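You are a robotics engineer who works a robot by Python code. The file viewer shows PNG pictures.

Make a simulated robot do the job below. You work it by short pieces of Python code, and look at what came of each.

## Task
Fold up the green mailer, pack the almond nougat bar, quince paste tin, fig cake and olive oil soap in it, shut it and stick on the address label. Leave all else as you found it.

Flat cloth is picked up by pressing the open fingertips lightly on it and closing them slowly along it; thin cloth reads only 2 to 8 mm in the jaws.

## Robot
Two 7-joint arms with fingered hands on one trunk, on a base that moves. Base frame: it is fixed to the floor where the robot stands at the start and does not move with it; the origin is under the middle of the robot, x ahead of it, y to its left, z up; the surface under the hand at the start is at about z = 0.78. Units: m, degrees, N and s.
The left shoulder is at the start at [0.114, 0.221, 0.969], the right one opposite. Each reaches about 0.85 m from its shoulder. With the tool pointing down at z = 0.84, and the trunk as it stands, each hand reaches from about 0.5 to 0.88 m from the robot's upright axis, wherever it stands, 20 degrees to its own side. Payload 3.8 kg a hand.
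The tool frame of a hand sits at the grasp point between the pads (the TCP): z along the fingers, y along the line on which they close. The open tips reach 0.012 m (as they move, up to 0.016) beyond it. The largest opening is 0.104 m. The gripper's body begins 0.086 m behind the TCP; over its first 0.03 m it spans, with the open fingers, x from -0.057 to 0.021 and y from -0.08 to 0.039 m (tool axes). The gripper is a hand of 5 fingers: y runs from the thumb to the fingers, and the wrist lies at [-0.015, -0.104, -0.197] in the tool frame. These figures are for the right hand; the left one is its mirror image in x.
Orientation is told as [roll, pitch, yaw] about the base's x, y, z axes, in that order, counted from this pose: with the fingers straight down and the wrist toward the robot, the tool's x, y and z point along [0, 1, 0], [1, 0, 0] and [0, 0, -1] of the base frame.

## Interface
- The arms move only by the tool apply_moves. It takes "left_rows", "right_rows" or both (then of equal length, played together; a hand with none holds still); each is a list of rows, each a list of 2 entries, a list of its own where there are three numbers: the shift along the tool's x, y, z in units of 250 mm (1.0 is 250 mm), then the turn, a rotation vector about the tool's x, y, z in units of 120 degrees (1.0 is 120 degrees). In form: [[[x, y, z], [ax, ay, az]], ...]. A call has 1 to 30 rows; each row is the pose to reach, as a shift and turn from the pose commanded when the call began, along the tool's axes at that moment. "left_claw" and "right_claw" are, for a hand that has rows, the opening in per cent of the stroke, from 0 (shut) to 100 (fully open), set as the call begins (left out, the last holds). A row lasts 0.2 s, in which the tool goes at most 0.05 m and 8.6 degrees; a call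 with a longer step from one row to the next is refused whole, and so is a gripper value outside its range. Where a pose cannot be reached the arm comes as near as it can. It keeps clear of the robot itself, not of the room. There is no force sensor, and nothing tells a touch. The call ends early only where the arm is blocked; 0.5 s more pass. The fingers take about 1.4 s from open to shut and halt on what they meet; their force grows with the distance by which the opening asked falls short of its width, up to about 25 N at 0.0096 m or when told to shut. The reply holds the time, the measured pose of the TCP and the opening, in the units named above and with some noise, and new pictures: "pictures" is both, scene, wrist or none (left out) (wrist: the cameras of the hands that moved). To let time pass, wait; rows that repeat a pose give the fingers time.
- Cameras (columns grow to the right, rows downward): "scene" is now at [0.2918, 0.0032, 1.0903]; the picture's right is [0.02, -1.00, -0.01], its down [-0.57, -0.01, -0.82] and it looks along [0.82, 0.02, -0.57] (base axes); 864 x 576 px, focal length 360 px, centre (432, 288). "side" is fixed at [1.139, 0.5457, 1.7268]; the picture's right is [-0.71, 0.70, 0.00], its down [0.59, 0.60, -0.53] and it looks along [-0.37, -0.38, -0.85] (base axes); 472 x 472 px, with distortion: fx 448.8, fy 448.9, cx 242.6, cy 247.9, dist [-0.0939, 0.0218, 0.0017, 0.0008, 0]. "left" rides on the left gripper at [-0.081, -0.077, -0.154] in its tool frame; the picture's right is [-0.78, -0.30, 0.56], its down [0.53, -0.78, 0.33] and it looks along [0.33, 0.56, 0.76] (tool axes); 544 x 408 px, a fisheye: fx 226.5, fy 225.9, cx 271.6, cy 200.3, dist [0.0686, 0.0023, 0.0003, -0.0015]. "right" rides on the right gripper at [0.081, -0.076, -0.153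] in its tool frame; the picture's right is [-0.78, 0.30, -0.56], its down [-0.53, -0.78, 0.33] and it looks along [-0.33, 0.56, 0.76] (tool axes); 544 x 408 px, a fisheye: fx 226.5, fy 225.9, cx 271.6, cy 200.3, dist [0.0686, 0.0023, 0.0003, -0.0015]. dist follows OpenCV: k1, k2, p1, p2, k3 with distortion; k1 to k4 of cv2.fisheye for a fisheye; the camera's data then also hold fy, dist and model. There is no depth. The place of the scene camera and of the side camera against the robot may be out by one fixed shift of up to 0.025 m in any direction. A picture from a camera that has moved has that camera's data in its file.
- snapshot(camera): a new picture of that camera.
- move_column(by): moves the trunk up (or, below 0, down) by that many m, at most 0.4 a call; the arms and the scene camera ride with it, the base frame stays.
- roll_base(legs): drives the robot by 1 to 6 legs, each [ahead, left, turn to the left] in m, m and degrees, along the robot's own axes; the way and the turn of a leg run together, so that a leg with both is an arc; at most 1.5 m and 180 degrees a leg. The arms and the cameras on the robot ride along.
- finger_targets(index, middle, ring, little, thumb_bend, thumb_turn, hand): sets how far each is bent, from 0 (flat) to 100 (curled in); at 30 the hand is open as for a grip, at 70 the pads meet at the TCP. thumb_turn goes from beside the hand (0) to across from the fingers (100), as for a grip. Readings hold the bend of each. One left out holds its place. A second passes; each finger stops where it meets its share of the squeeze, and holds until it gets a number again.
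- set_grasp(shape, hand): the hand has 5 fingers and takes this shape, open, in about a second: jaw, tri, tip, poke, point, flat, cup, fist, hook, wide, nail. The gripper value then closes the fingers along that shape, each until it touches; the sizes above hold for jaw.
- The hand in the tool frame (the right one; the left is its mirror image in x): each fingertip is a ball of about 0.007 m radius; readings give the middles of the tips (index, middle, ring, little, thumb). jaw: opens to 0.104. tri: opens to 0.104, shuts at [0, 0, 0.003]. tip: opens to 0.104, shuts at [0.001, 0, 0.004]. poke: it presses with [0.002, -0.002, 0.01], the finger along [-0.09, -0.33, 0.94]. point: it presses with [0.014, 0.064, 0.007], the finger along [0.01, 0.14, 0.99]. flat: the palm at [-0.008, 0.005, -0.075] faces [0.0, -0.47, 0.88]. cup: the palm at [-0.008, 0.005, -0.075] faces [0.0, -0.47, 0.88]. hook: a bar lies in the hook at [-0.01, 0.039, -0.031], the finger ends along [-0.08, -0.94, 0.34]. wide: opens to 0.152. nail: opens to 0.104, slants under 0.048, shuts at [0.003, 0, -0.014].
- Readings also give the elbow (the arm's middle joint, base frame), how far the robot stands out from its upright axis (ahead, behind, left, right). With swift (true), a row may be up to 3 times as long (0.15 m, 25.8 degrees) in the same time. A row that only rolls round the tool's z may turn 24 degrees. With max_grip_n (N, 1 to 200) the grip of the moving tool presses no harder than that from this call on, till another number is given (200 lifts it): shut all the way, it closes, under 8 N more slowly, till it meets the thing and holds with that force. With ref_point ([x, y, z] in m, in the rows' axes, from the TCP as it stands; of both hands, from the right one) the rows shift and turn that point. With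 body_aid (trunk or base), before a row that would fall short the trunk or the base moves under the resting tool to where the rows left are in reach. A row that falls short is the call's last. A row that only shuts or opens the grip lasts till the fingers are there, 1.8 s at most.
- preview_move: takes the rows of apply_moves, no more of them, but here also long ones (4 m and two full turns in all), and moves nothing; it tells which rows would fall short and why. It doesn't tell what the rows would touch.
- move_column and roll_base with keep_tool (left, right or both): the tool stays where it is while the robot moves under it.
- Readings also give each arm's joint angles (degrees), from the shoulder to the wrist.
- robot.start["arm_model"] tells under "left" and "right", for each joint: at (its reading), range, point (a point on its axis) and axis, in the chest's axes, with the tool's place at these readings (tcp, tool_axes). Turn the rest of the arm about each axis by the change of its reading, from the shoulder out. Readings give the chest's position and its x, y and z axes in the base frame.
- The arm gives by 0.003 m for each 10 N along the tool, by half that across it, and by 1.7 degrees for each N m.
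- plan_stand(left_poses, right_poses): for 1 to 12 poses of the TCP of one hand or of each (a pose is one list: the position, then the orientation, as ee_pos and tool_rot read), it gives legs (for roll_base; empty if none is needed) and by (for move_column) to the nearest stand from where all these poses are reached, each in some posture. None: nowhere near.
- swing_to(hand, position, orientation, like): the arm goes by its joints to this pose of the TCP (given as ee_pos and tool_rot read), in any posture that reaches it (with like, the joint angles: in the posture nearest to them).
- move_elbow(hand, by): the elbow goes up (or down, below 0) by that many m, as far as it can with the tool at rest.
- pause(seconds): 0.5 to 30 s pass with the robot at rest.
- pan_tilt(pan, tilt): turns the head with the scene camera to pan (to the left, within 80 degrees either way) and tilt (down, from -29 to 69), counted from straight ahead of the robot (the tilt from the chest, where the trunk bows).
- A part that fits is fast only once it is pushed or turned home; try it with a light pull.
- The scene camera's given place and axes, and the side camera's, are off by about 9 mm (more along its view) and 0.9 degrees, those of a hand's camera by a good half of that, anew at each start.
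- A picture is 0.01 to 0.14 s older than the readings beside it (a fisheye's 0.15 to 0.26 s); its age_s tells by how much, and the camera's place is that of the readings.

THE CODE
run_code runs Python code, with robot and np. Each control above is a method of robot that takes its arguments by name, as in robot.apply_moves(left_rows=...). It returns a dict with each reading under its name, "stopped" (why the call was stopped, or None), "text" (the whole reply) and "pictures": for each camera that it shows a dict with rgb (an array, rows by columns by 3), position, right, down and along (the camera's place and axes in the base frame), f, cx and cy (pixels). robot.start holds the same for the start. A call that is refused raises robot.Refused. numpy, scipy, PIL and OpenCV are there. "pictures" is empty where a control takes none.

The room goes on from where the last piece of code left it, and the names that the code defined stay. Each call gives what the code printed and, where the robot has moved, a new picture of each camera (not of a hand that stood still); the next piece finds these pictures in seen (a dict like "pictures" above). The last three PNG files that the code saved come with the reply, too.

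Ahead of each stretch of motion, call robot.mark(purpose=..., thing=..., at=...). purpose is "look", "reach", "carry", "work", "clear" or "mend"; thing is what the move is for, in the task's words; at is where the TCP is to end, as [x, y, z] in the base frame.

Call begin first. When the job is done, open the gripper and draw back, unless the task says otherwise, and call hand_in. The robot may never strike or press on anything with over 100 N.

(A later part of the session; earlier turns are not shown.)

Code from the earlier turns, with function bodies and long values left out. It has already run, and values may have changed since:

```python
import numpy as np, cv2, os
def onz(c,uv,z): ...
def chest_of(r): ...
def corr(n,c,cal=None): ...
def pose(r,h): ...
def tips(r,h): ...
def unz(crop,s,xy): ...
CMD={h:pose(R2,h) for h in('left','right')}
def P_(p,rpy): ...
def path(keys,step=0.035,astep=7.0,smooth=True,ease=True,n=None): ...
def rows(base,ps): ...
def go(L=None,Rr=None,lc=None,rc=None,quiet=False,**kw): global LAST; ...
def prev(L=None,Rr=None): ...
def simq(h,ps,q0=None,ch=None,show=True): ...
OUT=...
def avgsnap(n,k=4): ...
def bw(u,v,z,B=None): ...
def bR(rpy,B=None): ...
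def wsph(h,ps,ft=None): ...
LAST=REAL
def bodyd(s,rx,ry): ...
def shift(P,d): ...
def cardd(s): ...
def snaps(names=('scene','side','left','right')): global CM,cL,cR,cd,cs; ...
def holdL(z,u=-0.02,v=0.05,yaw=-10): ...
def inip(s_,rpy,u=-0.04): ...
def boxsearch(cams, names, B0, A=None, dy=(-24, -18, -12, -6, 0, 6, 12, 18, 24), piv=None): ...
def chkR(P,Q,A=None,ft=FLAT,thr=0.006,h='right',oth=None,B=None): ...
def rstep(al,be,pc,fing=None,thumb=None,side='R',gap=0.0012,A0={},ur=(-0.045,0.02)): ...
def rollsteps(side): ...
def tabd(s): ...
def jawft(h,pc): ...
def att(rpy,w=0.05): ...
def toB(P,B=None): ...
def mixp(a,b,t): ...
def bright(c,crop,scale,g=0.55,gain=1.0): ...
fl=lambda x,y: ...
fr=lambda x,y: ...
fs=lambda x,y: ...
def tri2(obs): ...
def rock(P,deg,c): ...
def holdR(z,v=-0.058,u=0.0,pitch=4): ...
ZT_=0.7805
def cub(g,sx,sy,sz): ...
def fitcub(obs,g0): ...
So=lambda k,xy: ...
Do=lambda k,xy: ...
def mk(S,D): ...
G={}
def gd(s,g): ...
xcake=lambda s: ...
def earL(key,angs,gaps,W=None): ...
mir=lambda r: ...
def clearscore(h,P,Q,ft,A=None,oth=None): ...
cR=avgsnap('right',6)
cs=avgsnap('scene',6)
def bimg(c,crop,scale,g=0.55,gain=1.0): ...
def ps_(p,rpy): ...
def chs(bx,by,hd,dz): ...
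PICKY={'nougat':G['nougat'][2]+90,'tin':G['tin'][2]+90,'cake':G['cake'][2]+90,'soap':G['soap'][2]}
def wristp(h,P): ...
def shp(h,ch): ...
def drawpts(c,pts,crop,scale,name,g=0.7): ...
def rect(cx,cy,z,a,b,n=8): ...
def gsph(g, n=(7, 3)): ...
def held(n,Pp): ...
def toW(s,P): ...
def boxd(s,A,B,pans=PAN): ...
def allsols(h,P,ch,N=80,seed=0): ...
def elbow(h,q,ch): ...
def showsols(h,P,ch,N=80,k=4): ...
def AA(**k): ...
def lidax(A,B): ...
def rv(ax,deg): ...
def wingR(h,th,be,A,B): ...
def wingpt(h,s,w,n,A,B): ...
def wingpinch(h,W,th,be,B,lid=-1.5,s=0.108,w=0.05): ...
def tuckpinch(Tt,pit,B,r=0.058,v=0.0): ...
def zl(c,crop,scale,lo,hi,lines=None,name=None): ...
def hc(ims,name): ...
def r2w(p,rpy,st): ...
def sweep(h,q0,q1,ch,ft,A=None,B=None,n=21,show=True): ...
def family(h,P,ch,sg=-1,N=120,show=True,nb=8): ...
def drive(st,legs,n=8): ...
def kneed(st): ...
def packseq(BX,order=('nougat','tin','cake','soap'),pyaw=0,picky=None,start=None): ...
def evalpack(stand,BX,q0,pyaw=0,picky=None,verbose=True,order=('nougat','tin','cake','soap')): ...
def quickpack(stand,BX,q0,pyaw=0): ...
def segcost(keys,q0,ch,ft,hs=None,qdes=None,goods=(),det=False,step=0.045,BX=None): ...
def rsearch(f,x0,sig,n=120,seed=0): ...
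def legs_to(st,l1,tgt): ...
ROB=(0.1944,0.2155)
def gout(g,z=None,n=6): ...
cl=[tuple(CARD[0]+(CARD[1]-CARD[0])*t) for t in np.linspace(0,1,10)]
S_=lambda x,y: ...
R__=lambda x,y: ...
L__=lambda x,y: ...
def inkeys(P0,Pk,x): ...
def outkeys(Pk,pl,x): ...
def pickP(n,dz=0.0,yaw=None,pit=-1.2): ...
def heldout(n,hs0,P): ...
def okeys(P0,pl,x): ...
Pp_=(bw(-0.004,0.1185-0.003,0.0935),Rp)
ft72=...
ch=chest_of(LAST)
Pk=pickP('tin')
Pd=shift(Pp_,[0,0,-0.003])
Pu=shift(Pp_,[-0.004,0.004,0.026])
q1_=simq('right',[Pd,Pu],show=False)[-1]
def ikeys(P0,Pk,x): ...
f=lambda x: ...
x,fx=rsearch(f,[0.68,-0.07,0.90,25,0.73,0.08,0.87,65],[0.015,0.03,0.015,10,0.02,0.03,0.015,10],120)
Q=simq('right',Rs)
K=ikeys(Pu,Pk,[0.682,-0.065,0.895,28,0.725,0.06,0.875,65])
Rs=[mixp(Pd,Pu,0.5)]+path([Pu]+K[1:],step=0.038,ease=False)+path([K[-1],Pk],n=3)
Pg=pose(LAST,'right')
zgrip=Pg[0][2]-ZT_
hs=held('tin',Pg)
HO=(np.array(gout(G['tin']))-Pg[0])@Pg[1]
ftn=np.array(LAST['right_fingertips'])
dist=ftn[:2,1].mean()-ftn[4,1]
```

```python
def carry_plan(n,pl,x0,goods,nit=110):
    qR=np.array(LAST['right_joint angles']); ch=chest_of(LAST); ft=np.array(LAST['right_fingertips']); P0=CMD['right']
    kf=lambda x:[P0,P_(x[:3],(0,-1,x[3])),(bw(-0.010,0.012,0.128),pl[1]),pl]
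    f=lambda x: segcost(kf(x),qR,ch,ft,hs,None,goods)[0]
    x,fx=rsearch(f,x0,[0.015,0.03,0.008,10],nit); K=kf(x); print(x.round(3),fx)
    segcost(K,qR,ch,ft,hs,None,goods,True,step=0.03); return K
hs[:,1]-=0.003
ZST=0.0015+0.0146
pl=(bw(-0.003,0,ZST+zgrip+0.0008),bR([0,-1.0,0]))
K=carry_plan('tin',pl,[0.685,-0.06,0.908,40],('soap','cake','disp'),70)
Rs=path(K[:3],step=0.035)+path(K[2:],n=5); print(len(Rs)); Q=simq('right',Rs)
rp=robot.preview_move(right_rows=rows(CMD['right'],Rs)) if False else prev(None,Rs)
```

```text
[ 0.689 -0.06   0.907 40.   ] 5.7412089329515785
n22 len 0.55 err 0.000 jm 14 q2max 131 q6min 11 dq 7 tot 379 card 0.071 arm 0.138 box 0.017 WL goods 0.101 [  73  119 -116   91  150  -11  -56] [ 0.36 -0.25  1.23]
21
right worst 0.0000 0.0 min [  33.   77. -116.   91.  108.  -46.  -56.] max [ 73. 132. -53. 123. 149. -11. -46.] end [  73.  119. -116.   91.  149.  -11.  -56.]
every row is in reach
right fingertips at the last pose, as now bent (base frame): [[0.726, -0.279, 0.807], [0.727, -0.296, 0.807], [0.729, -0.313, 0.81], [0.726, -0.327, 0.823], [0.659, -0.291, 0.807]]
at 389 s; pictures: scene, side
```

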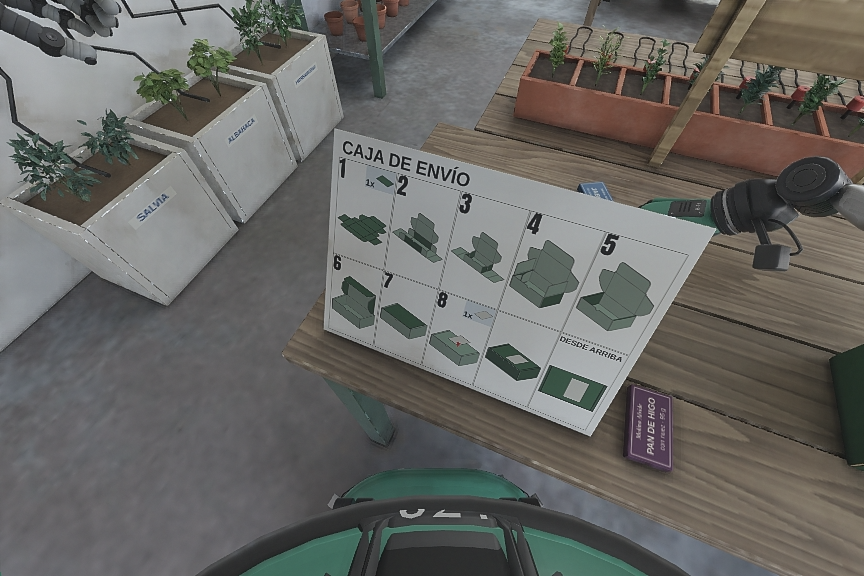

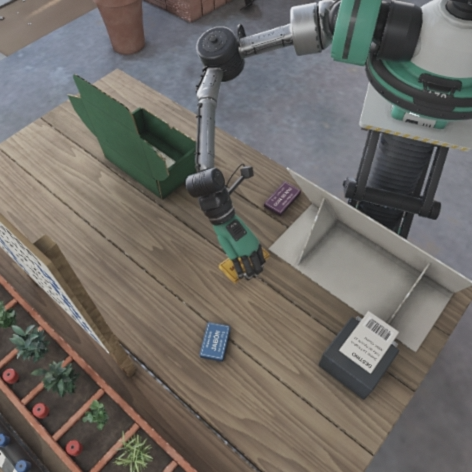

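```python
go(None,Rs)
print(toB(pose(LAST,'right')[0]).round(4),LAST['right_fingertips'])
cRb=avgsnap('right',10)
zl(cRb,(50,60,260,290),4.6,0,110,None,'a.png')
```

```text
NOTE ["right joints allow a turn about the tool's z of: [30.0, -70.0]"]
left [0.4904 0.7508 1.15  ] [-44.8, -9.9, 28.7] err mm [ 0.4 -1.5  0.1] 0.1deg w 0.0471 jaw q [108.  89. -94. 101. 128. -45.  11.]
right [ 0.6946 -0.2883  0.8113] [-0.1, -0.9, 5.3] err mm [-0.6 -1.   0.8] 0.2deg w 0.0504 jaw q [  76.  120. -117.   91.  140.  -12.  -48.]
t 393.7 stopped None
[-0.0037 -0.001   0.0293] [[0.0057, 0.031, 0.0045], [-0.0107, 0.0311, 0.0038], [-0.0281, 0.0309, 0.0015], [-0.0423, 0.0264, -0.012], [0.0, -0.0372, 0.003]]
at 394 s; pictures: scene, right, side, a.png
```

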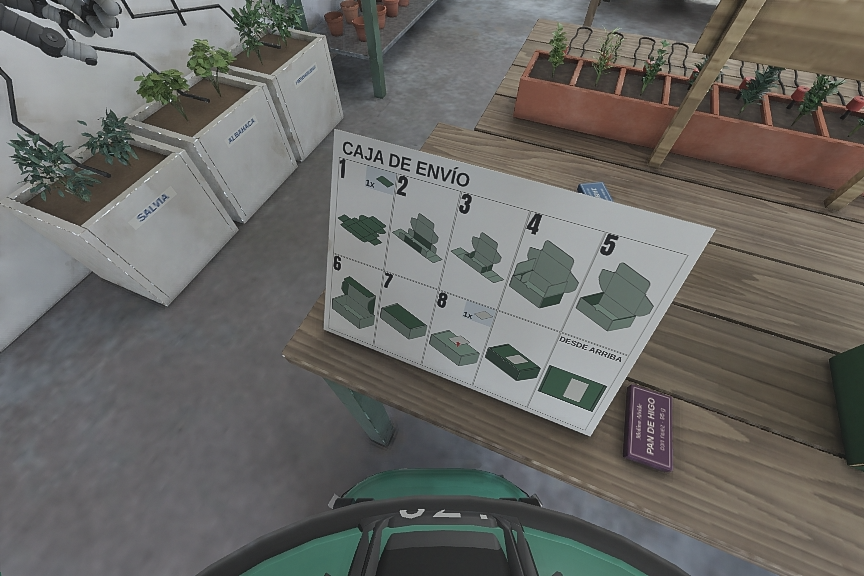

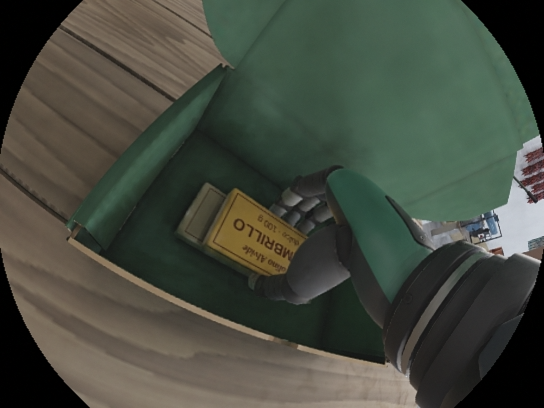

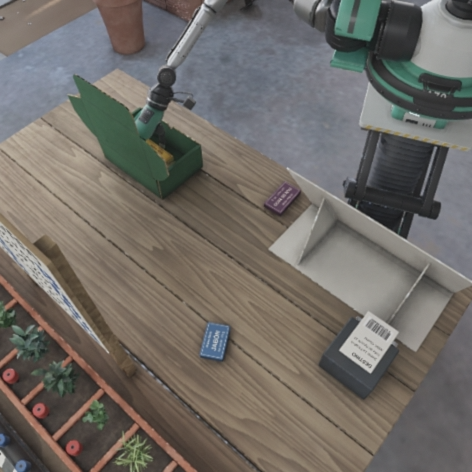

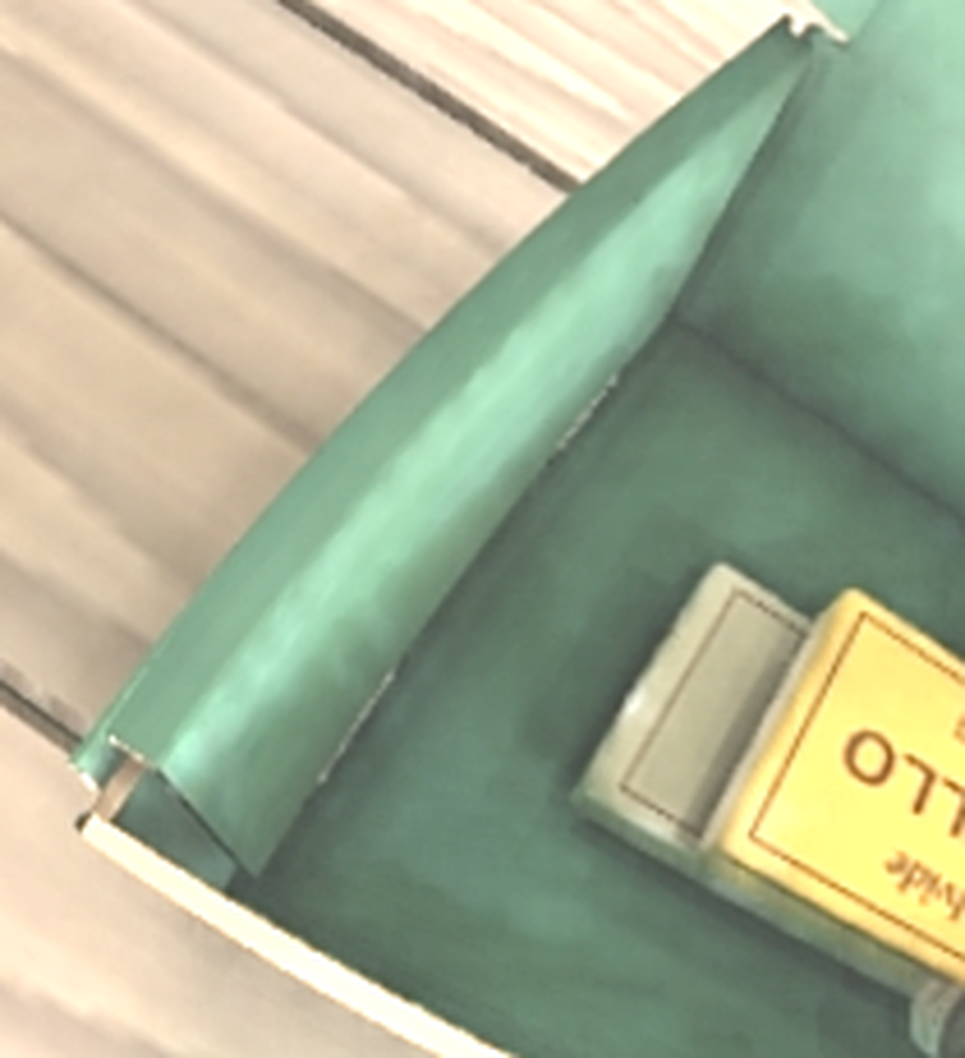

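```python
print(np.round(OUT['L2'],4).tolist())
G_in={'tin':G.pop('tin')}
ft68=np.array([[0.0055, 0.0424, 0.0042], [-0.0113, 0.0416, 0.0043], [-0.0272, 0.0436, 0.0007], [-0.0432, 0.0445, -0.0137], [-0.0006, -0.0434, 0.0026]])
ax=np.array([np.cos(np.radians(G['cake'][2])),np.sin(np.radians(G['cake'][2])),0])
for off in (0,0.005,0.01,0.015):
    Pk=shift(pickP('cake'),off*ax); s=wsph('right',Pk,ft68); d=cardd(s); i=d.argmin()
    print(off,round(d.min(),4),s[i].round(3),[round(cardd(wsph('right',shift(Pk,[0,0,z]),ft68)).min(),4) for z in (0.01,0.02,0.03)])
qR=np.array(LAST['right_joint angles']); ch=chest_of(LAST)
Pk=shift(pickP('cake'),0.008*ax); Pu=(bw(-0.012,0.015,0.122),pl[1])
def ckeys(x): return [pl,Pu,P_(x[:3],(0,-1,x[3])),P_(Pk[0]+[x[4],x[5],0.03],(0,-1,x[6])),shift(Pk,[0,0,0.017]),Pk]
f=lambda x: segcost(ckeys(x),qR,ch,ft68,None,None,('soap',))[0]
x,fx=rsearch(f,[0.62,-0.09,0.90,50,0.008,-0.02,95],[0.02,0.03,0.01,10,0.005,0.008,3],100)
print(x.round(3),fx); K=ckeys(x); segcost(K,qR,ch,ft68,None,None,('soap',),True,step=0.02)
Rs=path(K[:-1],step=0.035)+path(K[-2:],n=2); Q=simq('right',Rs); print(Q[::3].round().astype(int))
print([round(gd(wsph('right',P,ft68),G['cake']).min(),4) for P in path(K,step=0.008)[-14:]])
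print([round(bodyd(np.vstack([wsph('right',P,ft68)]),*ROB).min(),3) for P in Rs[::4]])
prev(None,Rs)
```

```text
[[-0.076, 0.2125], [0.076, 0.2125], [0.074, 0.294], [-0.074, 0.294]]
0 0.0147 [0.519 0.116 0.822 0.009 0.   ] [np.float64(0.0125), np.float64(0.0112), np.float64(0.007)]
0.005 0.017 [0.524 0.117 0.822 0.009 0.   ] [np.float64(0.0142), np.float64(0.0121), np.float64(0.0105)]
0.01 0.0198 [0.529 0.117 0.822 0.009 0.   ] [np.float64(0.0164), np.float64(0.0136), np.float64(0.0117)]
0.015 0.0227 [0.534 0.114 0.831 0.009 0.   ] [np.float64(0.0192), np.float64(0.0158), np.float64(0.0131)]
[ 0.655 -0.055  0.876 56.961  0.011 -0.018 97.126] 6.185767645928681
n30 len 0.50 err 0.000 jm 15 q2max 132 q6min 13 dq 4 tot 256 card 0.014 arm 0.150 box 0.019 B goods 0.306 [  65  103 -108  127  116  -27  -81] [ 0.44 -0.23  1.21]
right worst 0.0000 0.0 min [  59.  103. -111.   95.  115.  -33.  -81.] max [ 70. 132. -98. 129. 139. -13. -38.] end [  65.  103. -108.  127.  116.  -27.  -81.]
[[  70  123 -111   95  139  -13  -45]
 [  59  131  -98  104  138  -16  -38]
 [  68  132 -100  108  135  -24  -51]
 [  68  127  -99  117  130  -26  -58]
 [  69  120  -99  122  127  -31  -67]
 [  69  116 -103  126  124  -33  -78]
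 [  67  109 -105  129  118  -32  -81]
 [  65  103 -108  127  116  -27  -81]]
[np.float64(0.0271), np.float64(0.0245), np.float64(0.022), np.float64(0.0195), np.float64(0.017), np.float64(0.0146), np.float64(0.0123), np.float64(0.0108), np.float64(0.0108), np.float64(0.0109), np.float64(0.0096), np.float64(0.008), np.float64(0.0072), np.float64(0.006)]
[np.float64(0.374), np.float64(0.352), np.float64(0.282), np.float64(0.227), np.float64(0.189), np.float64(0.162)]
every row is in reach
right fingertips at the last pose, as now bent (base frame): [[0.53, 0.1, 0.787], [0.547, 0.102, 0.787], [0.564, 0.105, 0.79], [0.578, 0.103, 0.803], [0.547, 0.033, 0.786]]
at 394 s; pictures: scene, side
```

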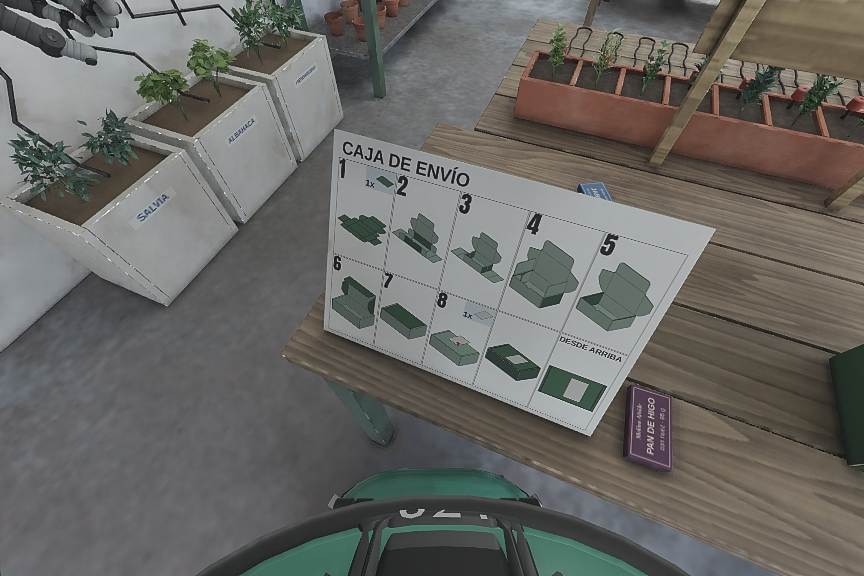

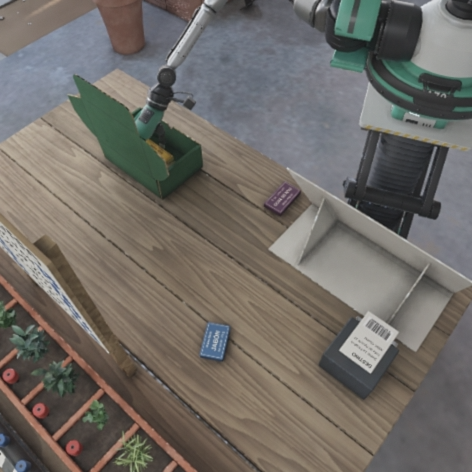

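```python
robot.mark(purpose='clear',thing='quince paste tin',at=Pu[0].tolist())
go(None,[pl],rc=68,quiet=True)
K=ckeys([0.645,-0.07,0.885,55,0.011,-0.018,97]); segcost(K,qR,ch,ft68,None,None,('soap',),True,step=0.02)
Rs=path(K[:4],step=0.038)
robot.mark(purpose='reach',thing='fig cake',at=Pk[0].tolist())
go(None,Rs)
snaps()
sp=wsph('right',pose(LAST,'right'))
drawpts(corr('scene',cs),[(gout(G['cake']),'red'),(cl,'blue')],(560,300,800,500),4.5,'a.png',0.8)
drawpts(corr('right',cR),[(gout(G['cake']),'red'),(cl,'blue')],(140,90,380,330),4,'b.png',0.8)
print(cardd(sp).min())
```

```text
NOTE ["right joints allow a turn about the tool's z of: [30.0, -70.0]"]
n30 len 0.50 err 0.000 jm 15 q2max 132 q6min 13 dq 4 tot 257 card 0.015 arm 0.150 box 0.019 B goods 0.318 [  66  103 -109  127  115  -27  -80] [ 0.44 -0.24  1.21]
NOTE ["right joints allow a turn about the tool's z of: [20.0, -170.0]"]
left [0.4905 0.7512 1.1498] [-44.8, -9.8, 28.7] err mm [ 0.5 -1.1 -0.1] 0.2deg w 0.0471 jaw q [108.  90. -93. 101. 128. -45.  11.]
right [0.5494 0.0506 0.8192] [-0.1, -0.9, 97.0] err mm [-2.2 -1.7 -1.1] 0.1deg w 0.0714 jaw q [  67.  110. -106.  130.  118.  -33.  -81.]
t 399.0 stopped None
0.031105945455344473
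at 399 s; pictures: scene, right, side, a.png, b.png
```

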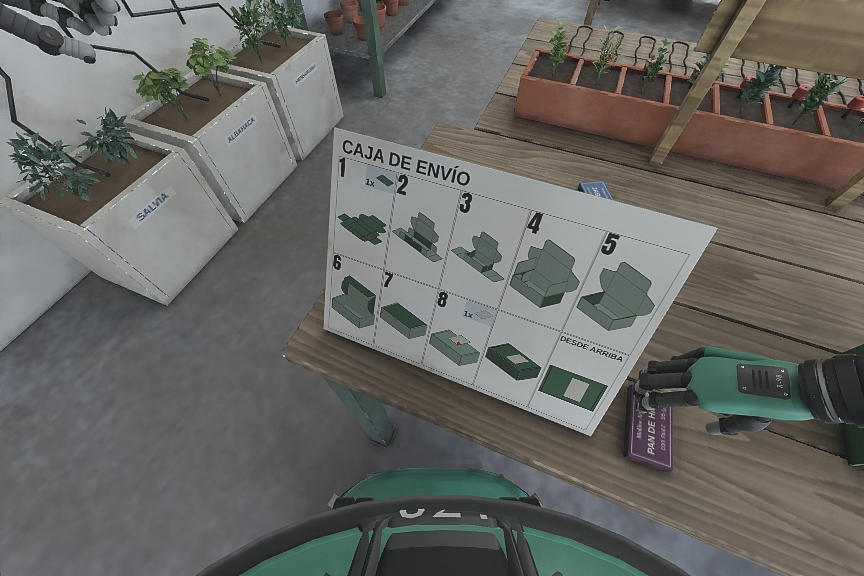

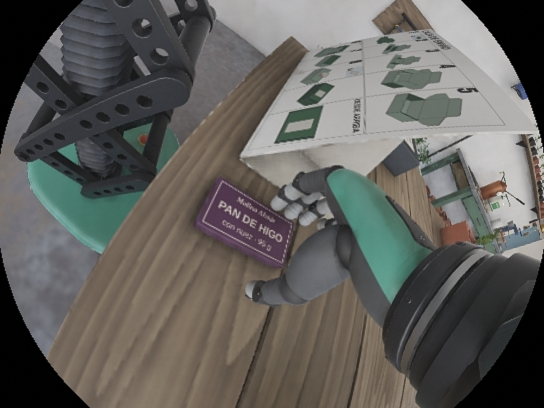

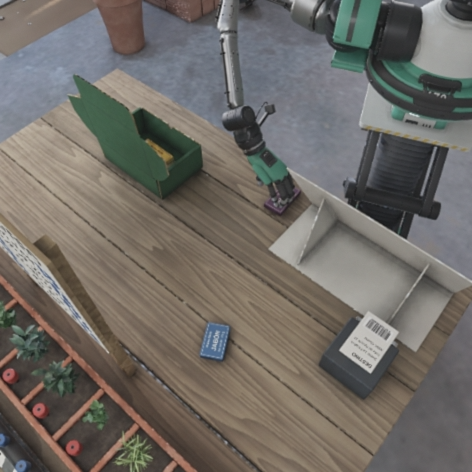

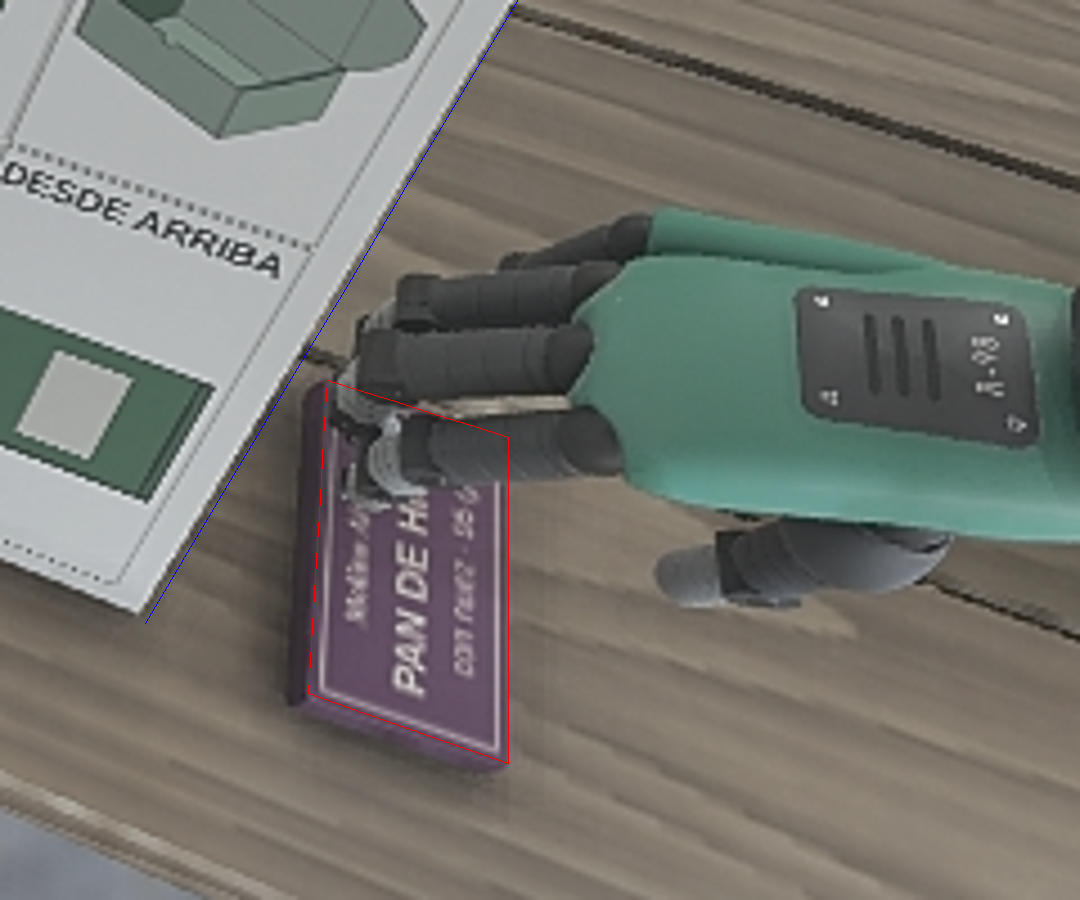

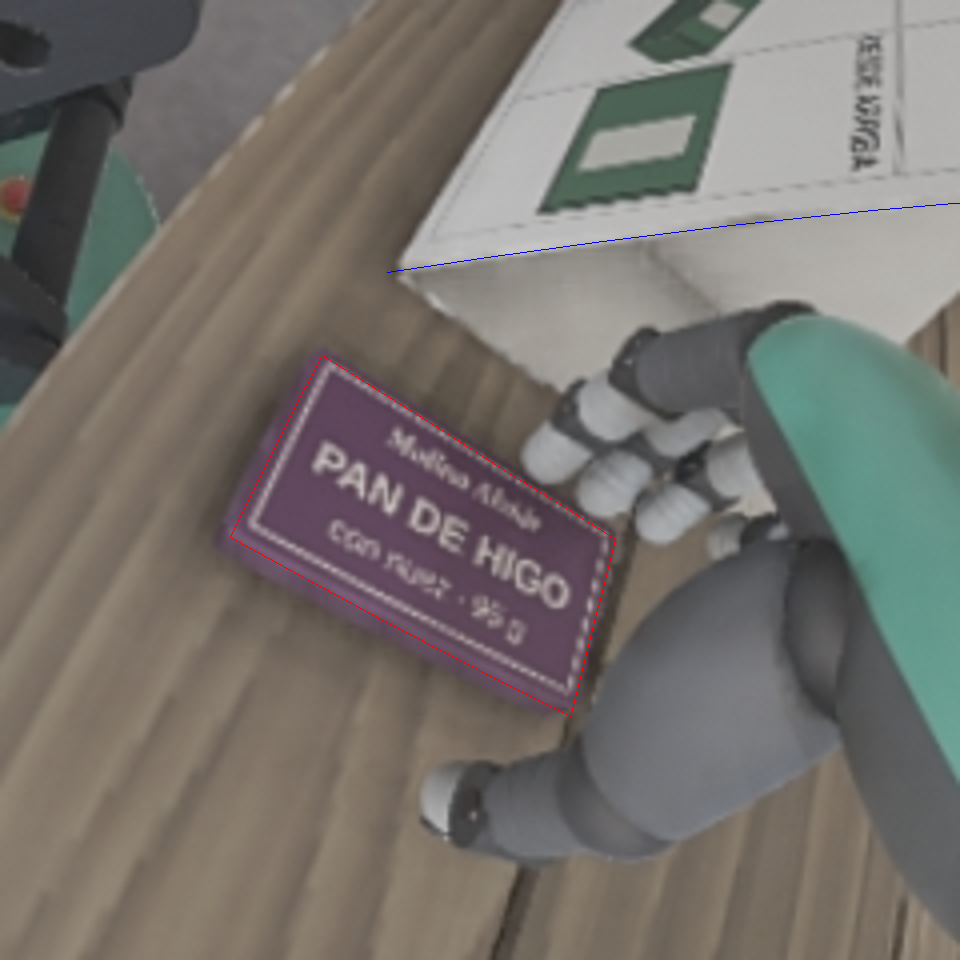

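```python
G['cake'][4]=0.056; G['cake'][1]+=0.0008
Pk=shift(pickP('cake'),0.008*ax)
go(None,path([CMD['right'],shift(Pk,[0,0,0.018]),Pk],n=5))
print(tips(LAST,'right').round(4), cardd(wsph('right',pose(LAST,'right'))).min())
if pose(LAST,'right')[0][2]-ZT_<0.0135:
    go(None,[Pk],rc=44)
    Pg=pose(LAST,'right'); zgrip=Pg[0][2]-ZT_; hs=held('cake',Pg); HO=(np.array(gout(G['cake']))-Pg[0])@Pg[1]
    ftn=np.array(LAST['right_fingertips']); dist=ftn[:2,1].mean()-ftn[4,1]; print(dist,zgrip,ftn.tolist(),LAST['right_bend'])
    if 0.062<dist<0.073 and zgrip<0.014:
        hv=shift(Pk,[0.010,-0.022,0.035])
        robot.mark(purpose='carry',thing='fig cake',at=bw(-0.004,0,0.0015+0.029+zgrip).tolist())
        go(None,path([Pk,shift(Pk,[0.001,-0.002,0.012]),hv],n=4))
        print(LAST['right_fingertips'])
snaps(); drawpts(corr('right',cR),[(heldout('cake',HO,pose(LAST,'right')),'red')],(160,150,360,330),5,'a.png',0.9)
```

```text
NOTE ["right joints allow a turn about the tool's z of: [20.0, -180.0]"]
left [0.4889 0.7517 1.1493] [-44.8, -10.0, 28.7] err mm [-1.1 -0.6 -0.6] 0.1deg w 0.0471 jaw q [108.  90. -93. 101. 128. -45.  11.]
right [0.5395 0.0706 0.7926] [0.0, -0.7, 99.2] err mm [-1.1 -0.5  2.3] 0.6deg w 0.0714 jaw q [  65.  103. -108.  128.  114.  -28.  -79.]
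t 400.5 stopped None
[[0.5273 0.111  0.7895]
 [0.5433 0.1148 0.7887]
 [0.5606 0.1179 0.7937]
 [0.5747 0.1176 0.8048]
 [0.547  0.0269 0.7895]] 0.016074671841131205
NOTE ["right joints allow a turn about the tool's z of: [20.0, -180.0]"]
left [0.4895 0.7506 1.1508] [-44.7, -9.9, 28.7] err mm [-0.5 -1.7  0.9] 0.2deg w 0.0471 jaw q [108.  90. -93. 101. 128. -45.  11.]
right [0.539  0.0692 0.7917] [0.0, -0.5, 99.0] err mm [-1.6 -1.9  1.4] 0.7deg w 0.0535 jaw q [  65.  103. -107.  128.  114.  -28.  -79.]
t 401.2 stopped None
0.06715 0.011199999999999988 [[0.0058, 0.0327, 0.0037], [-0.0111, 0.0338, 0.0029], [-0.0274, 0.0335, 0.0002], [-0.0433, 0.0343, -0.0122], [-0.0003, -0.0339, 0.0035]] [50.0, 49.0, 50.0, 51.0, 50.0, 100.0]
NOTE ["right joints allow a turn about the tool's z of: [30.0, -170.0]"]
left [0.4899 0.7507 1.1508] [-44.7, -9.9, 28.7] err mm [-0.1 -1.6  0.9] 0.2deg w 0.0471 jaw q [108.  90. -93. 101. 128. -45.  11.]
right [0.5494 0.0479 0.8249] [0.0, -1.2, 99.1] err mm [-1.2 -1.2 -0.4] 0.1deg w 0.0502 jaw q [  67.  111. -105.  129.  120.  -35.  -84.]
t 402.5 stopped None
[[0.0058, 0.0327, 0.0037], [-0.0108, 0.0328, 0.0046], [-0.027, 0.0329, -0.0001], [-0.0423, 0.0287, -0.0109], [-0.0003, -0.0339, 0.0035]]
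at 402 s; pictures: scene, right, side, a.png
```

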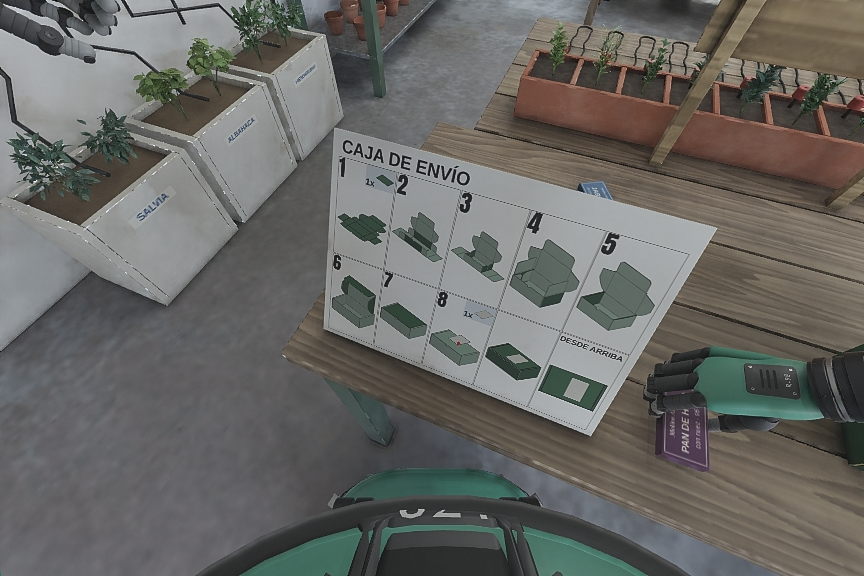

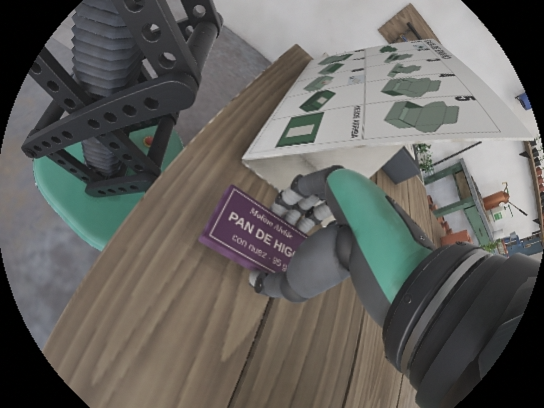

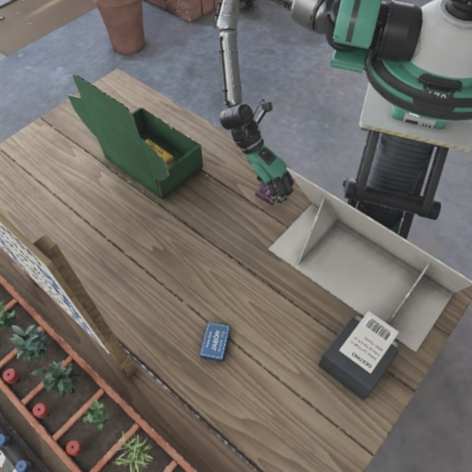

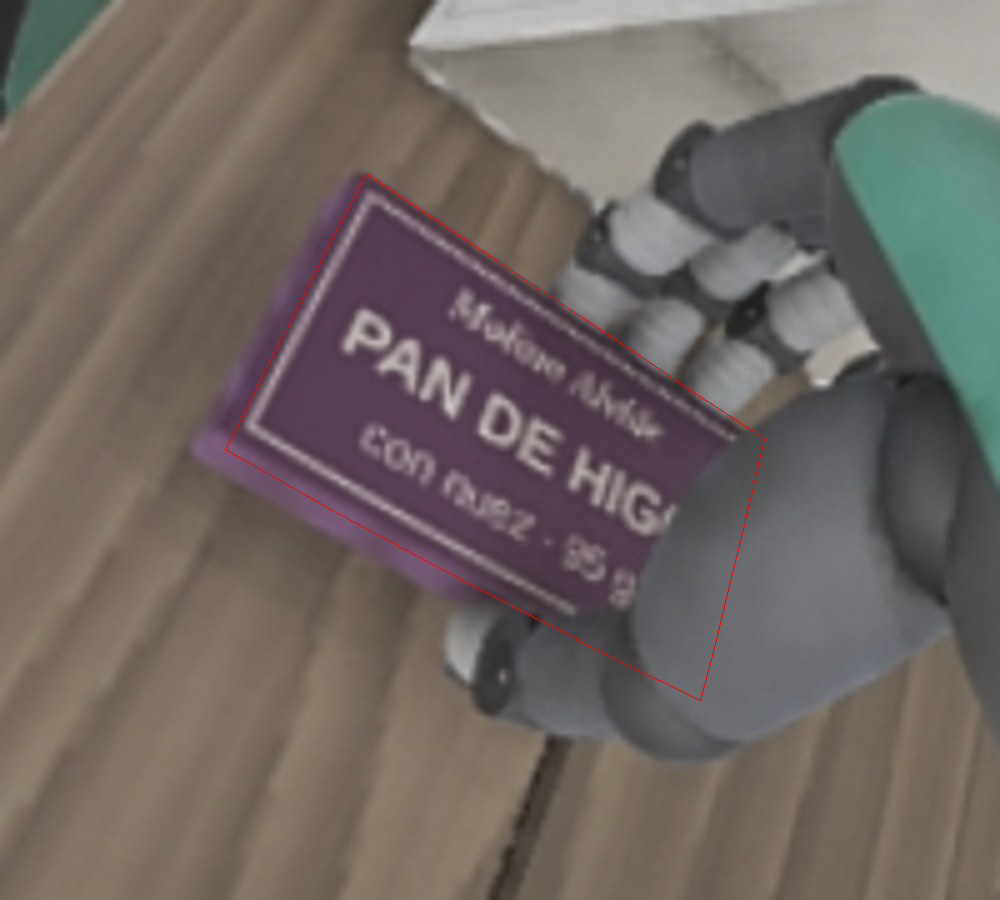

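```python
pl=(bw(-0.0055,-0.007,0.0313+zgrip+0.0006),bR([0,-0.8,0]))
K=carry_plan('cake',pl,[0.635,-0.08,0.908,50],('soap',),50)
Rs=path(K[:3],step=0.035)+path(K[2:],n=5); print(len(Rs)); Q=simq('right',Rs)
go(None,Rs)
print(toB(pose(LAST,'right')[0]).round(4),LAST['right_fingertips'])
```

```text
[ 0.665 -0.068  0.889 66.01 ] 5.026123756533513
n20 len 0.46 err 0.000 jm 15 q2max 132 q6min 14 dq 6 tot 239 card 0.051 arm 0.186 box 0.021 L goods 0.309 [  74  122 -114   92  141  -14  -48] [ 0.35 -0.25  1.23]
21
right worst 0.0000 0.0 min [  58.  112. -114.   92.  123.  -41.  -83.] max [ 74. 132. -96. 127. 140. -15. -38.] end [  74.  122. -114.   92.  140.  -15.  -48.]
NOTE ["right joints allow a turn about the tool's z of: [30.0, -80.0]"]
left [0.4899 0.7507 1.1508] [-44.7, -9.9, 28.7] err mm [-0.1 -1.6  0.9] 0.2deg w 0.0471 jaw q [108.  90. -93. 101. 128. -45.  11.]
right [ 0.6933 -0.2954  0.8252] [0.1, -0.8, 5.7] err mm [-0.1 -0.9  0.1] 0.3deg w 0.0501 jaw q [  77.  122. -115.   91.  138.  -16.  -47.]
t 407.2 stopped None
[-0.0057 -0.0079  0.0432] [[0.0058, 0.0327, 0.0037], [-0.0108, 0.0328, 0.0046], [-0.027, 0.0329, -0.0001], [-0.0423, 0.0287, -0.0109], [-0.0003, -0.0335, 0.003]]
at 407 s; pictures: scene, right, side
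```

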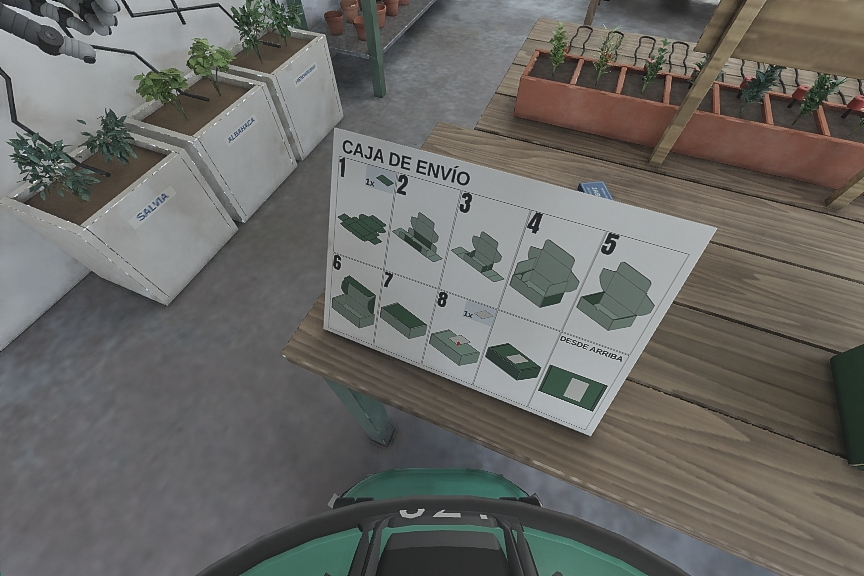

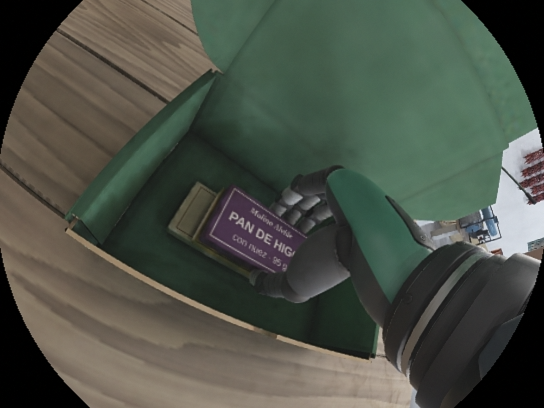

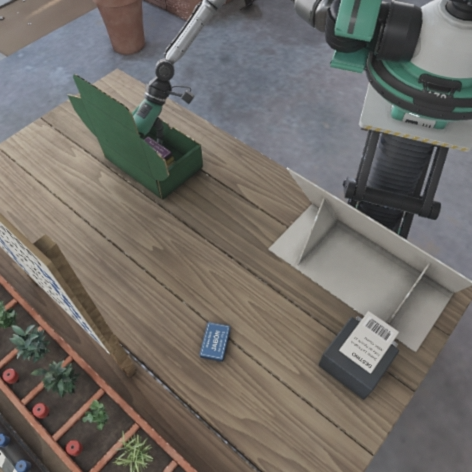

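```python
G_in['cake']=G.pop('cake')
qR=np.array(LAST['right_joint angles']); ch=chest_of(LAST)
Pk=pickP('soap'); Pu=(bw(-0.014,0.015,0.122),pl[1]); ft96=jawft('right',96)
def skeys(x): return [pl,Pu,P_(x[:3],(0,-1,x[3])),P_(x[4:7],(0,-1,x[7])),shift(Pk,[0,0,0.035])]
f=lambda x: segcost(skeys(x),qR,ch,ft96,None,None,('disp',))[0]
x,fx=rsearch(f,[0.68,-0.06,0.90,25,0.80,0.11,0.87,36],[0.015,0.03,0.01,10,0.03,0.03,0.01,8],110)
print(x.round(3),fx); K=skeys(x); segcost(K+[Pk],qR,ch,ft96,None,None,('disp',),True,step=0.03)
Rs=path(K,step=0.04); Q=simq('right',Rs); print(len(Rs),Q[::3].round().astype(int)); prev(None,Rs+[Pk])
```

```text
[ 0.68  -0.073  0.887 48.862  0.785  0.034  0.861 63.125] 6.753116551129448
n28 len 0.71 err 0.000 jm 15 q2max 132 q6min 16 dq 10 tot 459 card 0.090 arm 0.086 box 0.012 F goods 0.180 [ 70  43 -85  55  76 -32   9] [ 0.6  -0.01  1.1 ]
right worst 0.0001 0.0 min [  61.   46. -108.   60.   74.  -36.  -53.] max [ 73. 132. -81. 118. 137. -16.  12.] end [ 73.  46. -84.  60.  74. -36.  12.]
23 [[  69  126 -108   96  137  -16  -42]
 [  62  132  -98  104  135  -19  -39]
 [  67  131  -98  110  132  -24  -48]
 [  66  124  -95  118  127  -26  -53]
 [  62  104  -85  107  121  -30  -49]
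 [  64   83  -81   92  105  -34  -31]
 [  69   66  -82   80   86  -34   -6]
 [  72   51  -84   66   76  -36    8]]
every row is in reach
right fingertips at the last pose, as now bent (base frame): [[0.955, 0.268, 0.787], [0.965, 0.255, 0.787], [0.975, 0.242, 0.791], [0.981, 0.226, 0.803], [0.906, 0.224, 0.787]]
at 407 s; pictures: scene, side
```

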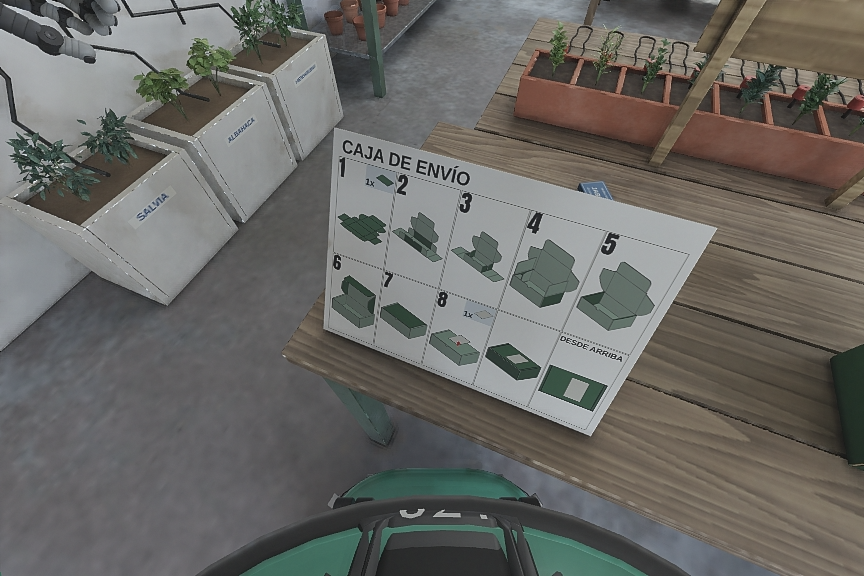

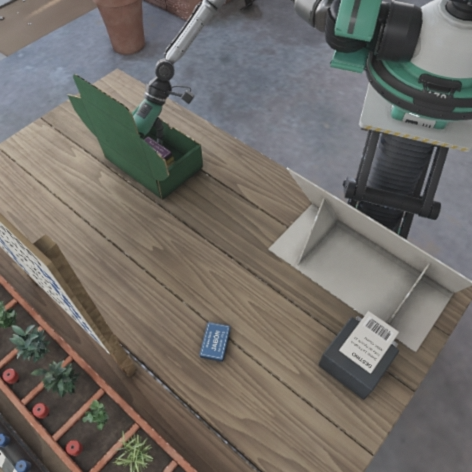

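```python
for xx in ([0.68,-0.07,0.895,24,0.79,0.07,0.865,34],[0.678,-0.07,0.895,33,0.78,0.06,0.865,38]):
    K=skeys(xx); segcost(K+[Pk],qR,ch,ft96,None,None,('disp',),True,step=0.03)
    Rs=path(K,step=0.04); Q=simq('right',Rs); print(Q[::3].round().astype(int))
```

```text
n28 len 0.71 err 0.056 jm 1 q2max 146 q6min 0 dq 40 tot 701 card 0.046 arm 0.106 box 0.012 F goods 0.180 [-65 146  17  77  75  -2  62] [0.62 0.02 1.25]
right worst 0.0329 1.6 min [ -65.  126. -107.   73.  123.  -17.  -42.] max [ 69. 146.  20. 130. 159.  11.  13.] end [-65. 146.  20.  73. 123.  -6.  13.]
[[  69  126 -107   96  137  -16  -42]
 [  60  132  -97  106  135  -17  -37]
 [  42  131  -85  122  130   -4  -29]
 [   4  130  -51  128  140   11  -26]
 [ -31  131  -13  109  152    7  -27]
 [ -53  141    6   90  158    2  -23]
 [ -65  146   18   74  136   -5    0]]
n29 len 0.72 err 0.056 jm 1 q2max 146 q6min 0 dq 40 tot 685 card 0.050 arm 0.106 box 0.012 F goods 0.180 [-65 146  17  77  75  -2  62] [0.62 0.02 1.25]
right worst 0.0329 1.6 min [ -65.  125. -107.   73.  123.  -18.  -43.] max [ 69. 146.  20. 127. 147.   5.  13.] end [-65. 146.  20.  73. 123.  -6.  13.]
[[  69  126 -107   96  137  -16  -43]
 [  61  132  -98  105  135  -18  -38]
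 [  55  131  -92  118  130  -13  -37]
 [  23  126  -66  127  124    0  -24]
 [ -24  126  -19  111  136    4  -20]
 [ -49  137    4   95  144    3  -15]
 [ -64  144   17   75  147   -4  -12]]
at 407 s; pictures: none, as the robot has not moved
```

```python
K=skeys([0.68,-0.073,0.89,49,0.785,0.04,0.862,62]); segcost(K+[Pk],qR,ch,ft96,None,None,('disp',),True,step=0.03)
Rs=path(K,step=0.04)
robot.mark(purpose='clear',thing='fig cake',at=Pu[0].tolist())
go(None,[pl],rc=68,quiet=True)
go(None,Rs[:6],quiet=True)
robot.mark(purpose='reach',thing='olive oil soap',at=Pk[0].tolist())
go(None,Rs[6:],rc=97)
snaps(); cRa=avgsnap('right',3); drawpts(corr('right',cRa),[(gout(G['soap']),'red')],(160,150,360,330),5,'a.png',0.9)
print(LAST['right_fingertips'])
```

```text
n28 len 0.71 err 0.000 jm 15 q2max 132 q6min 16 dq 10 tot 461 card 0.086 arm 0.085 box 0.012 F goods 0.180 [ 69  42 -82  55  75 -33   8] [ 0.6  -0.01  1.1 ]
NOTE ["right joints allow a turn about the tool's z of: [30.0, -80.0]"]
NOTE ["right joints allow a turn about the tool's z of: [50.0, -160.0]"]
NOTE ["right joints allow a turn about the tool's z of: [90.0, -40.0]"]
left [0.4913 0.7515 1.1488] [-44.7, -9.8, 28.7] err mm [ 1.3 -0.8 -1.1] 0.2deg w 0.0471 jaw q [108.  90. -94. 101. 128. -45.  11.]
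right [0.934  0.2443 0.8273] [-0.2, -1.2, 36.8] err mm [1.9 0.3 2. ] 0.4deg w 0.0975 jaw q [ 70.  45. -79.  60.  72. -38.  10.]
t 413.8 stopped None
[[0.0073, 0.0573, 0.0027], [-0.0115, 0.0581, 0.0032], [-0.0267, 0.0578, 0.0004], [-0.0432, 0.0534, -0.0172], [0.0005, -0.0585, 0.0019]]
at 414 s; pictures: scene, right, side, a.png
```

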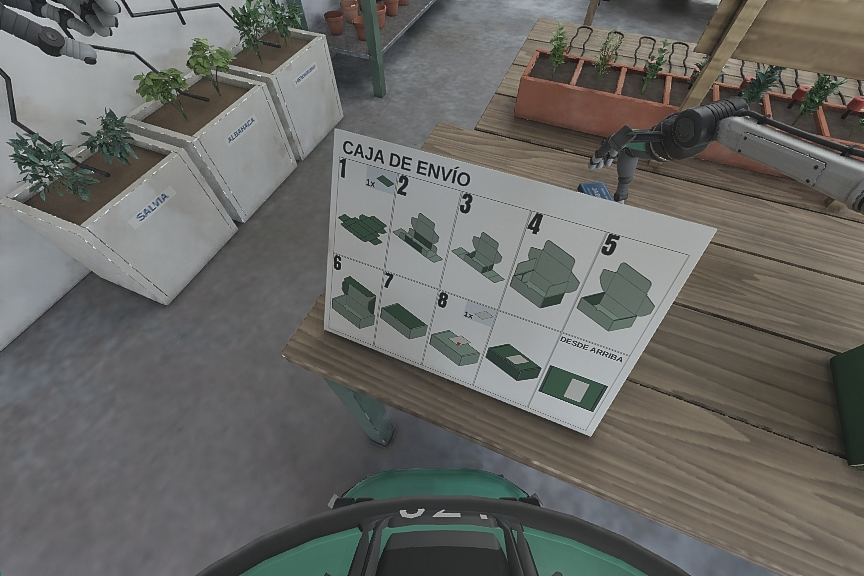

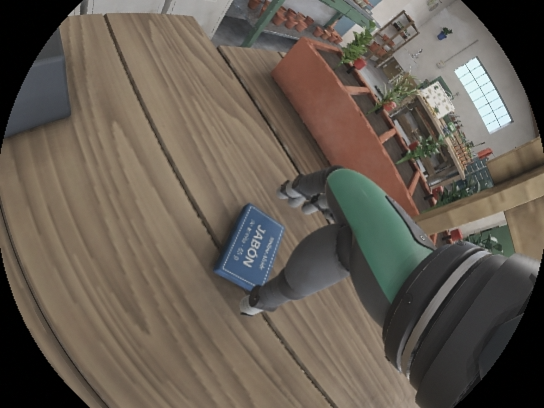

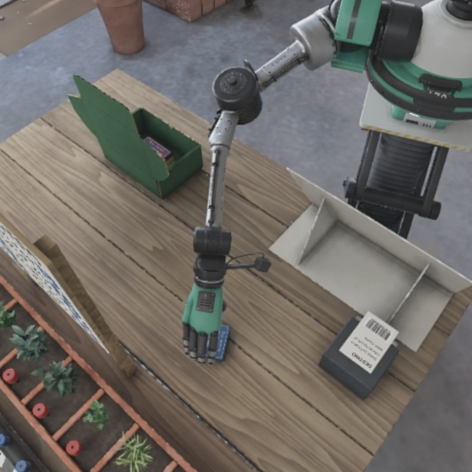

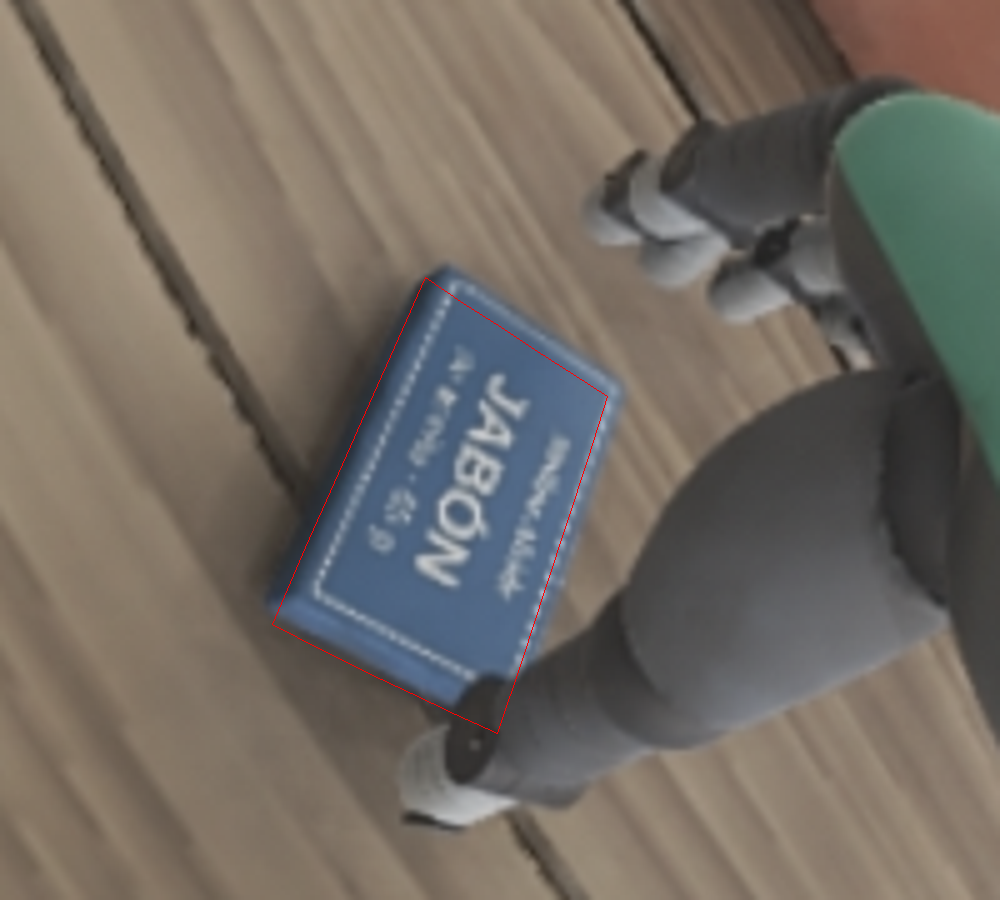

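```python
c_=corr('right',cRa); cr=(160,150,360,330)
p1,p2,p3=[onz(c_,unz(cr,5,xy),ZT_+0.015) for xy in [(443,265),(627,386),(292,604)]]
ctr=(p2+p3)/2; yw=np.degrees(np.arctan2(*(p1-p3)[1::-1])); print(ctr,yw,np.linalg.norm(p1-p3),np.linalg.norm(p1-p2),G['soap'])
G['soap'][:4]=[ctr[0],ctr[1],(yw+36.4)/2,np.linalg.norm(p1-p3)]; PICKY['soap']=G['soap'][2]
Pk=pickP('soap',-0.0008); Pk=shift(Pk,Pk[1][:,0]*0.003)
go(None,path([CMD['right'],shift(Pk,[0,0,0.02]),Pk],n=4))
print(tips(LAST,'right').round(4))
snaps(); drawpts(corr('right',cR),[(gout(G['soap']),'red')],(160,150,360,330),5,'a.png',0.9)
```

```text
[0.9384 0.2446 0.7955] 36.04441414571601 0.07903831364014209 0.05195533020810698 [ 0.9321  0.244  36.4335  0.0788  0.0501  0.0156]
NOTE ["right joints allow a turn about the tool's z of: [0.0, 0.0]"]
left [0.491  0.751  1.1492] [-44.7, -9.9, 28.7] err mm [ 1.  -1.3 -0.7] 0.2deg w 0.0471 jaw q [108.  90. -93. 101. 128. -45.  11.]
right [0.9355 0.2481 0.791 ] [-0.1, -1.2, 36.2] err mm [-1.1  1.1  1.5] 0.1deg w 0.1017 jaw q [ 69.  41. -81.  53.  74. -33.   8.]
t 414.9 stopped None
[[0.9775 0.2879 0.7895]
 [0.9892 0.2732 0.789 ]
 [0.9979 0.2607 0.7919]
 [1.0038 0.2446 0.8094]
 [0.888  0.214  0.7879]]
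at 415 s; pictures: scene, right, side, a.png
```

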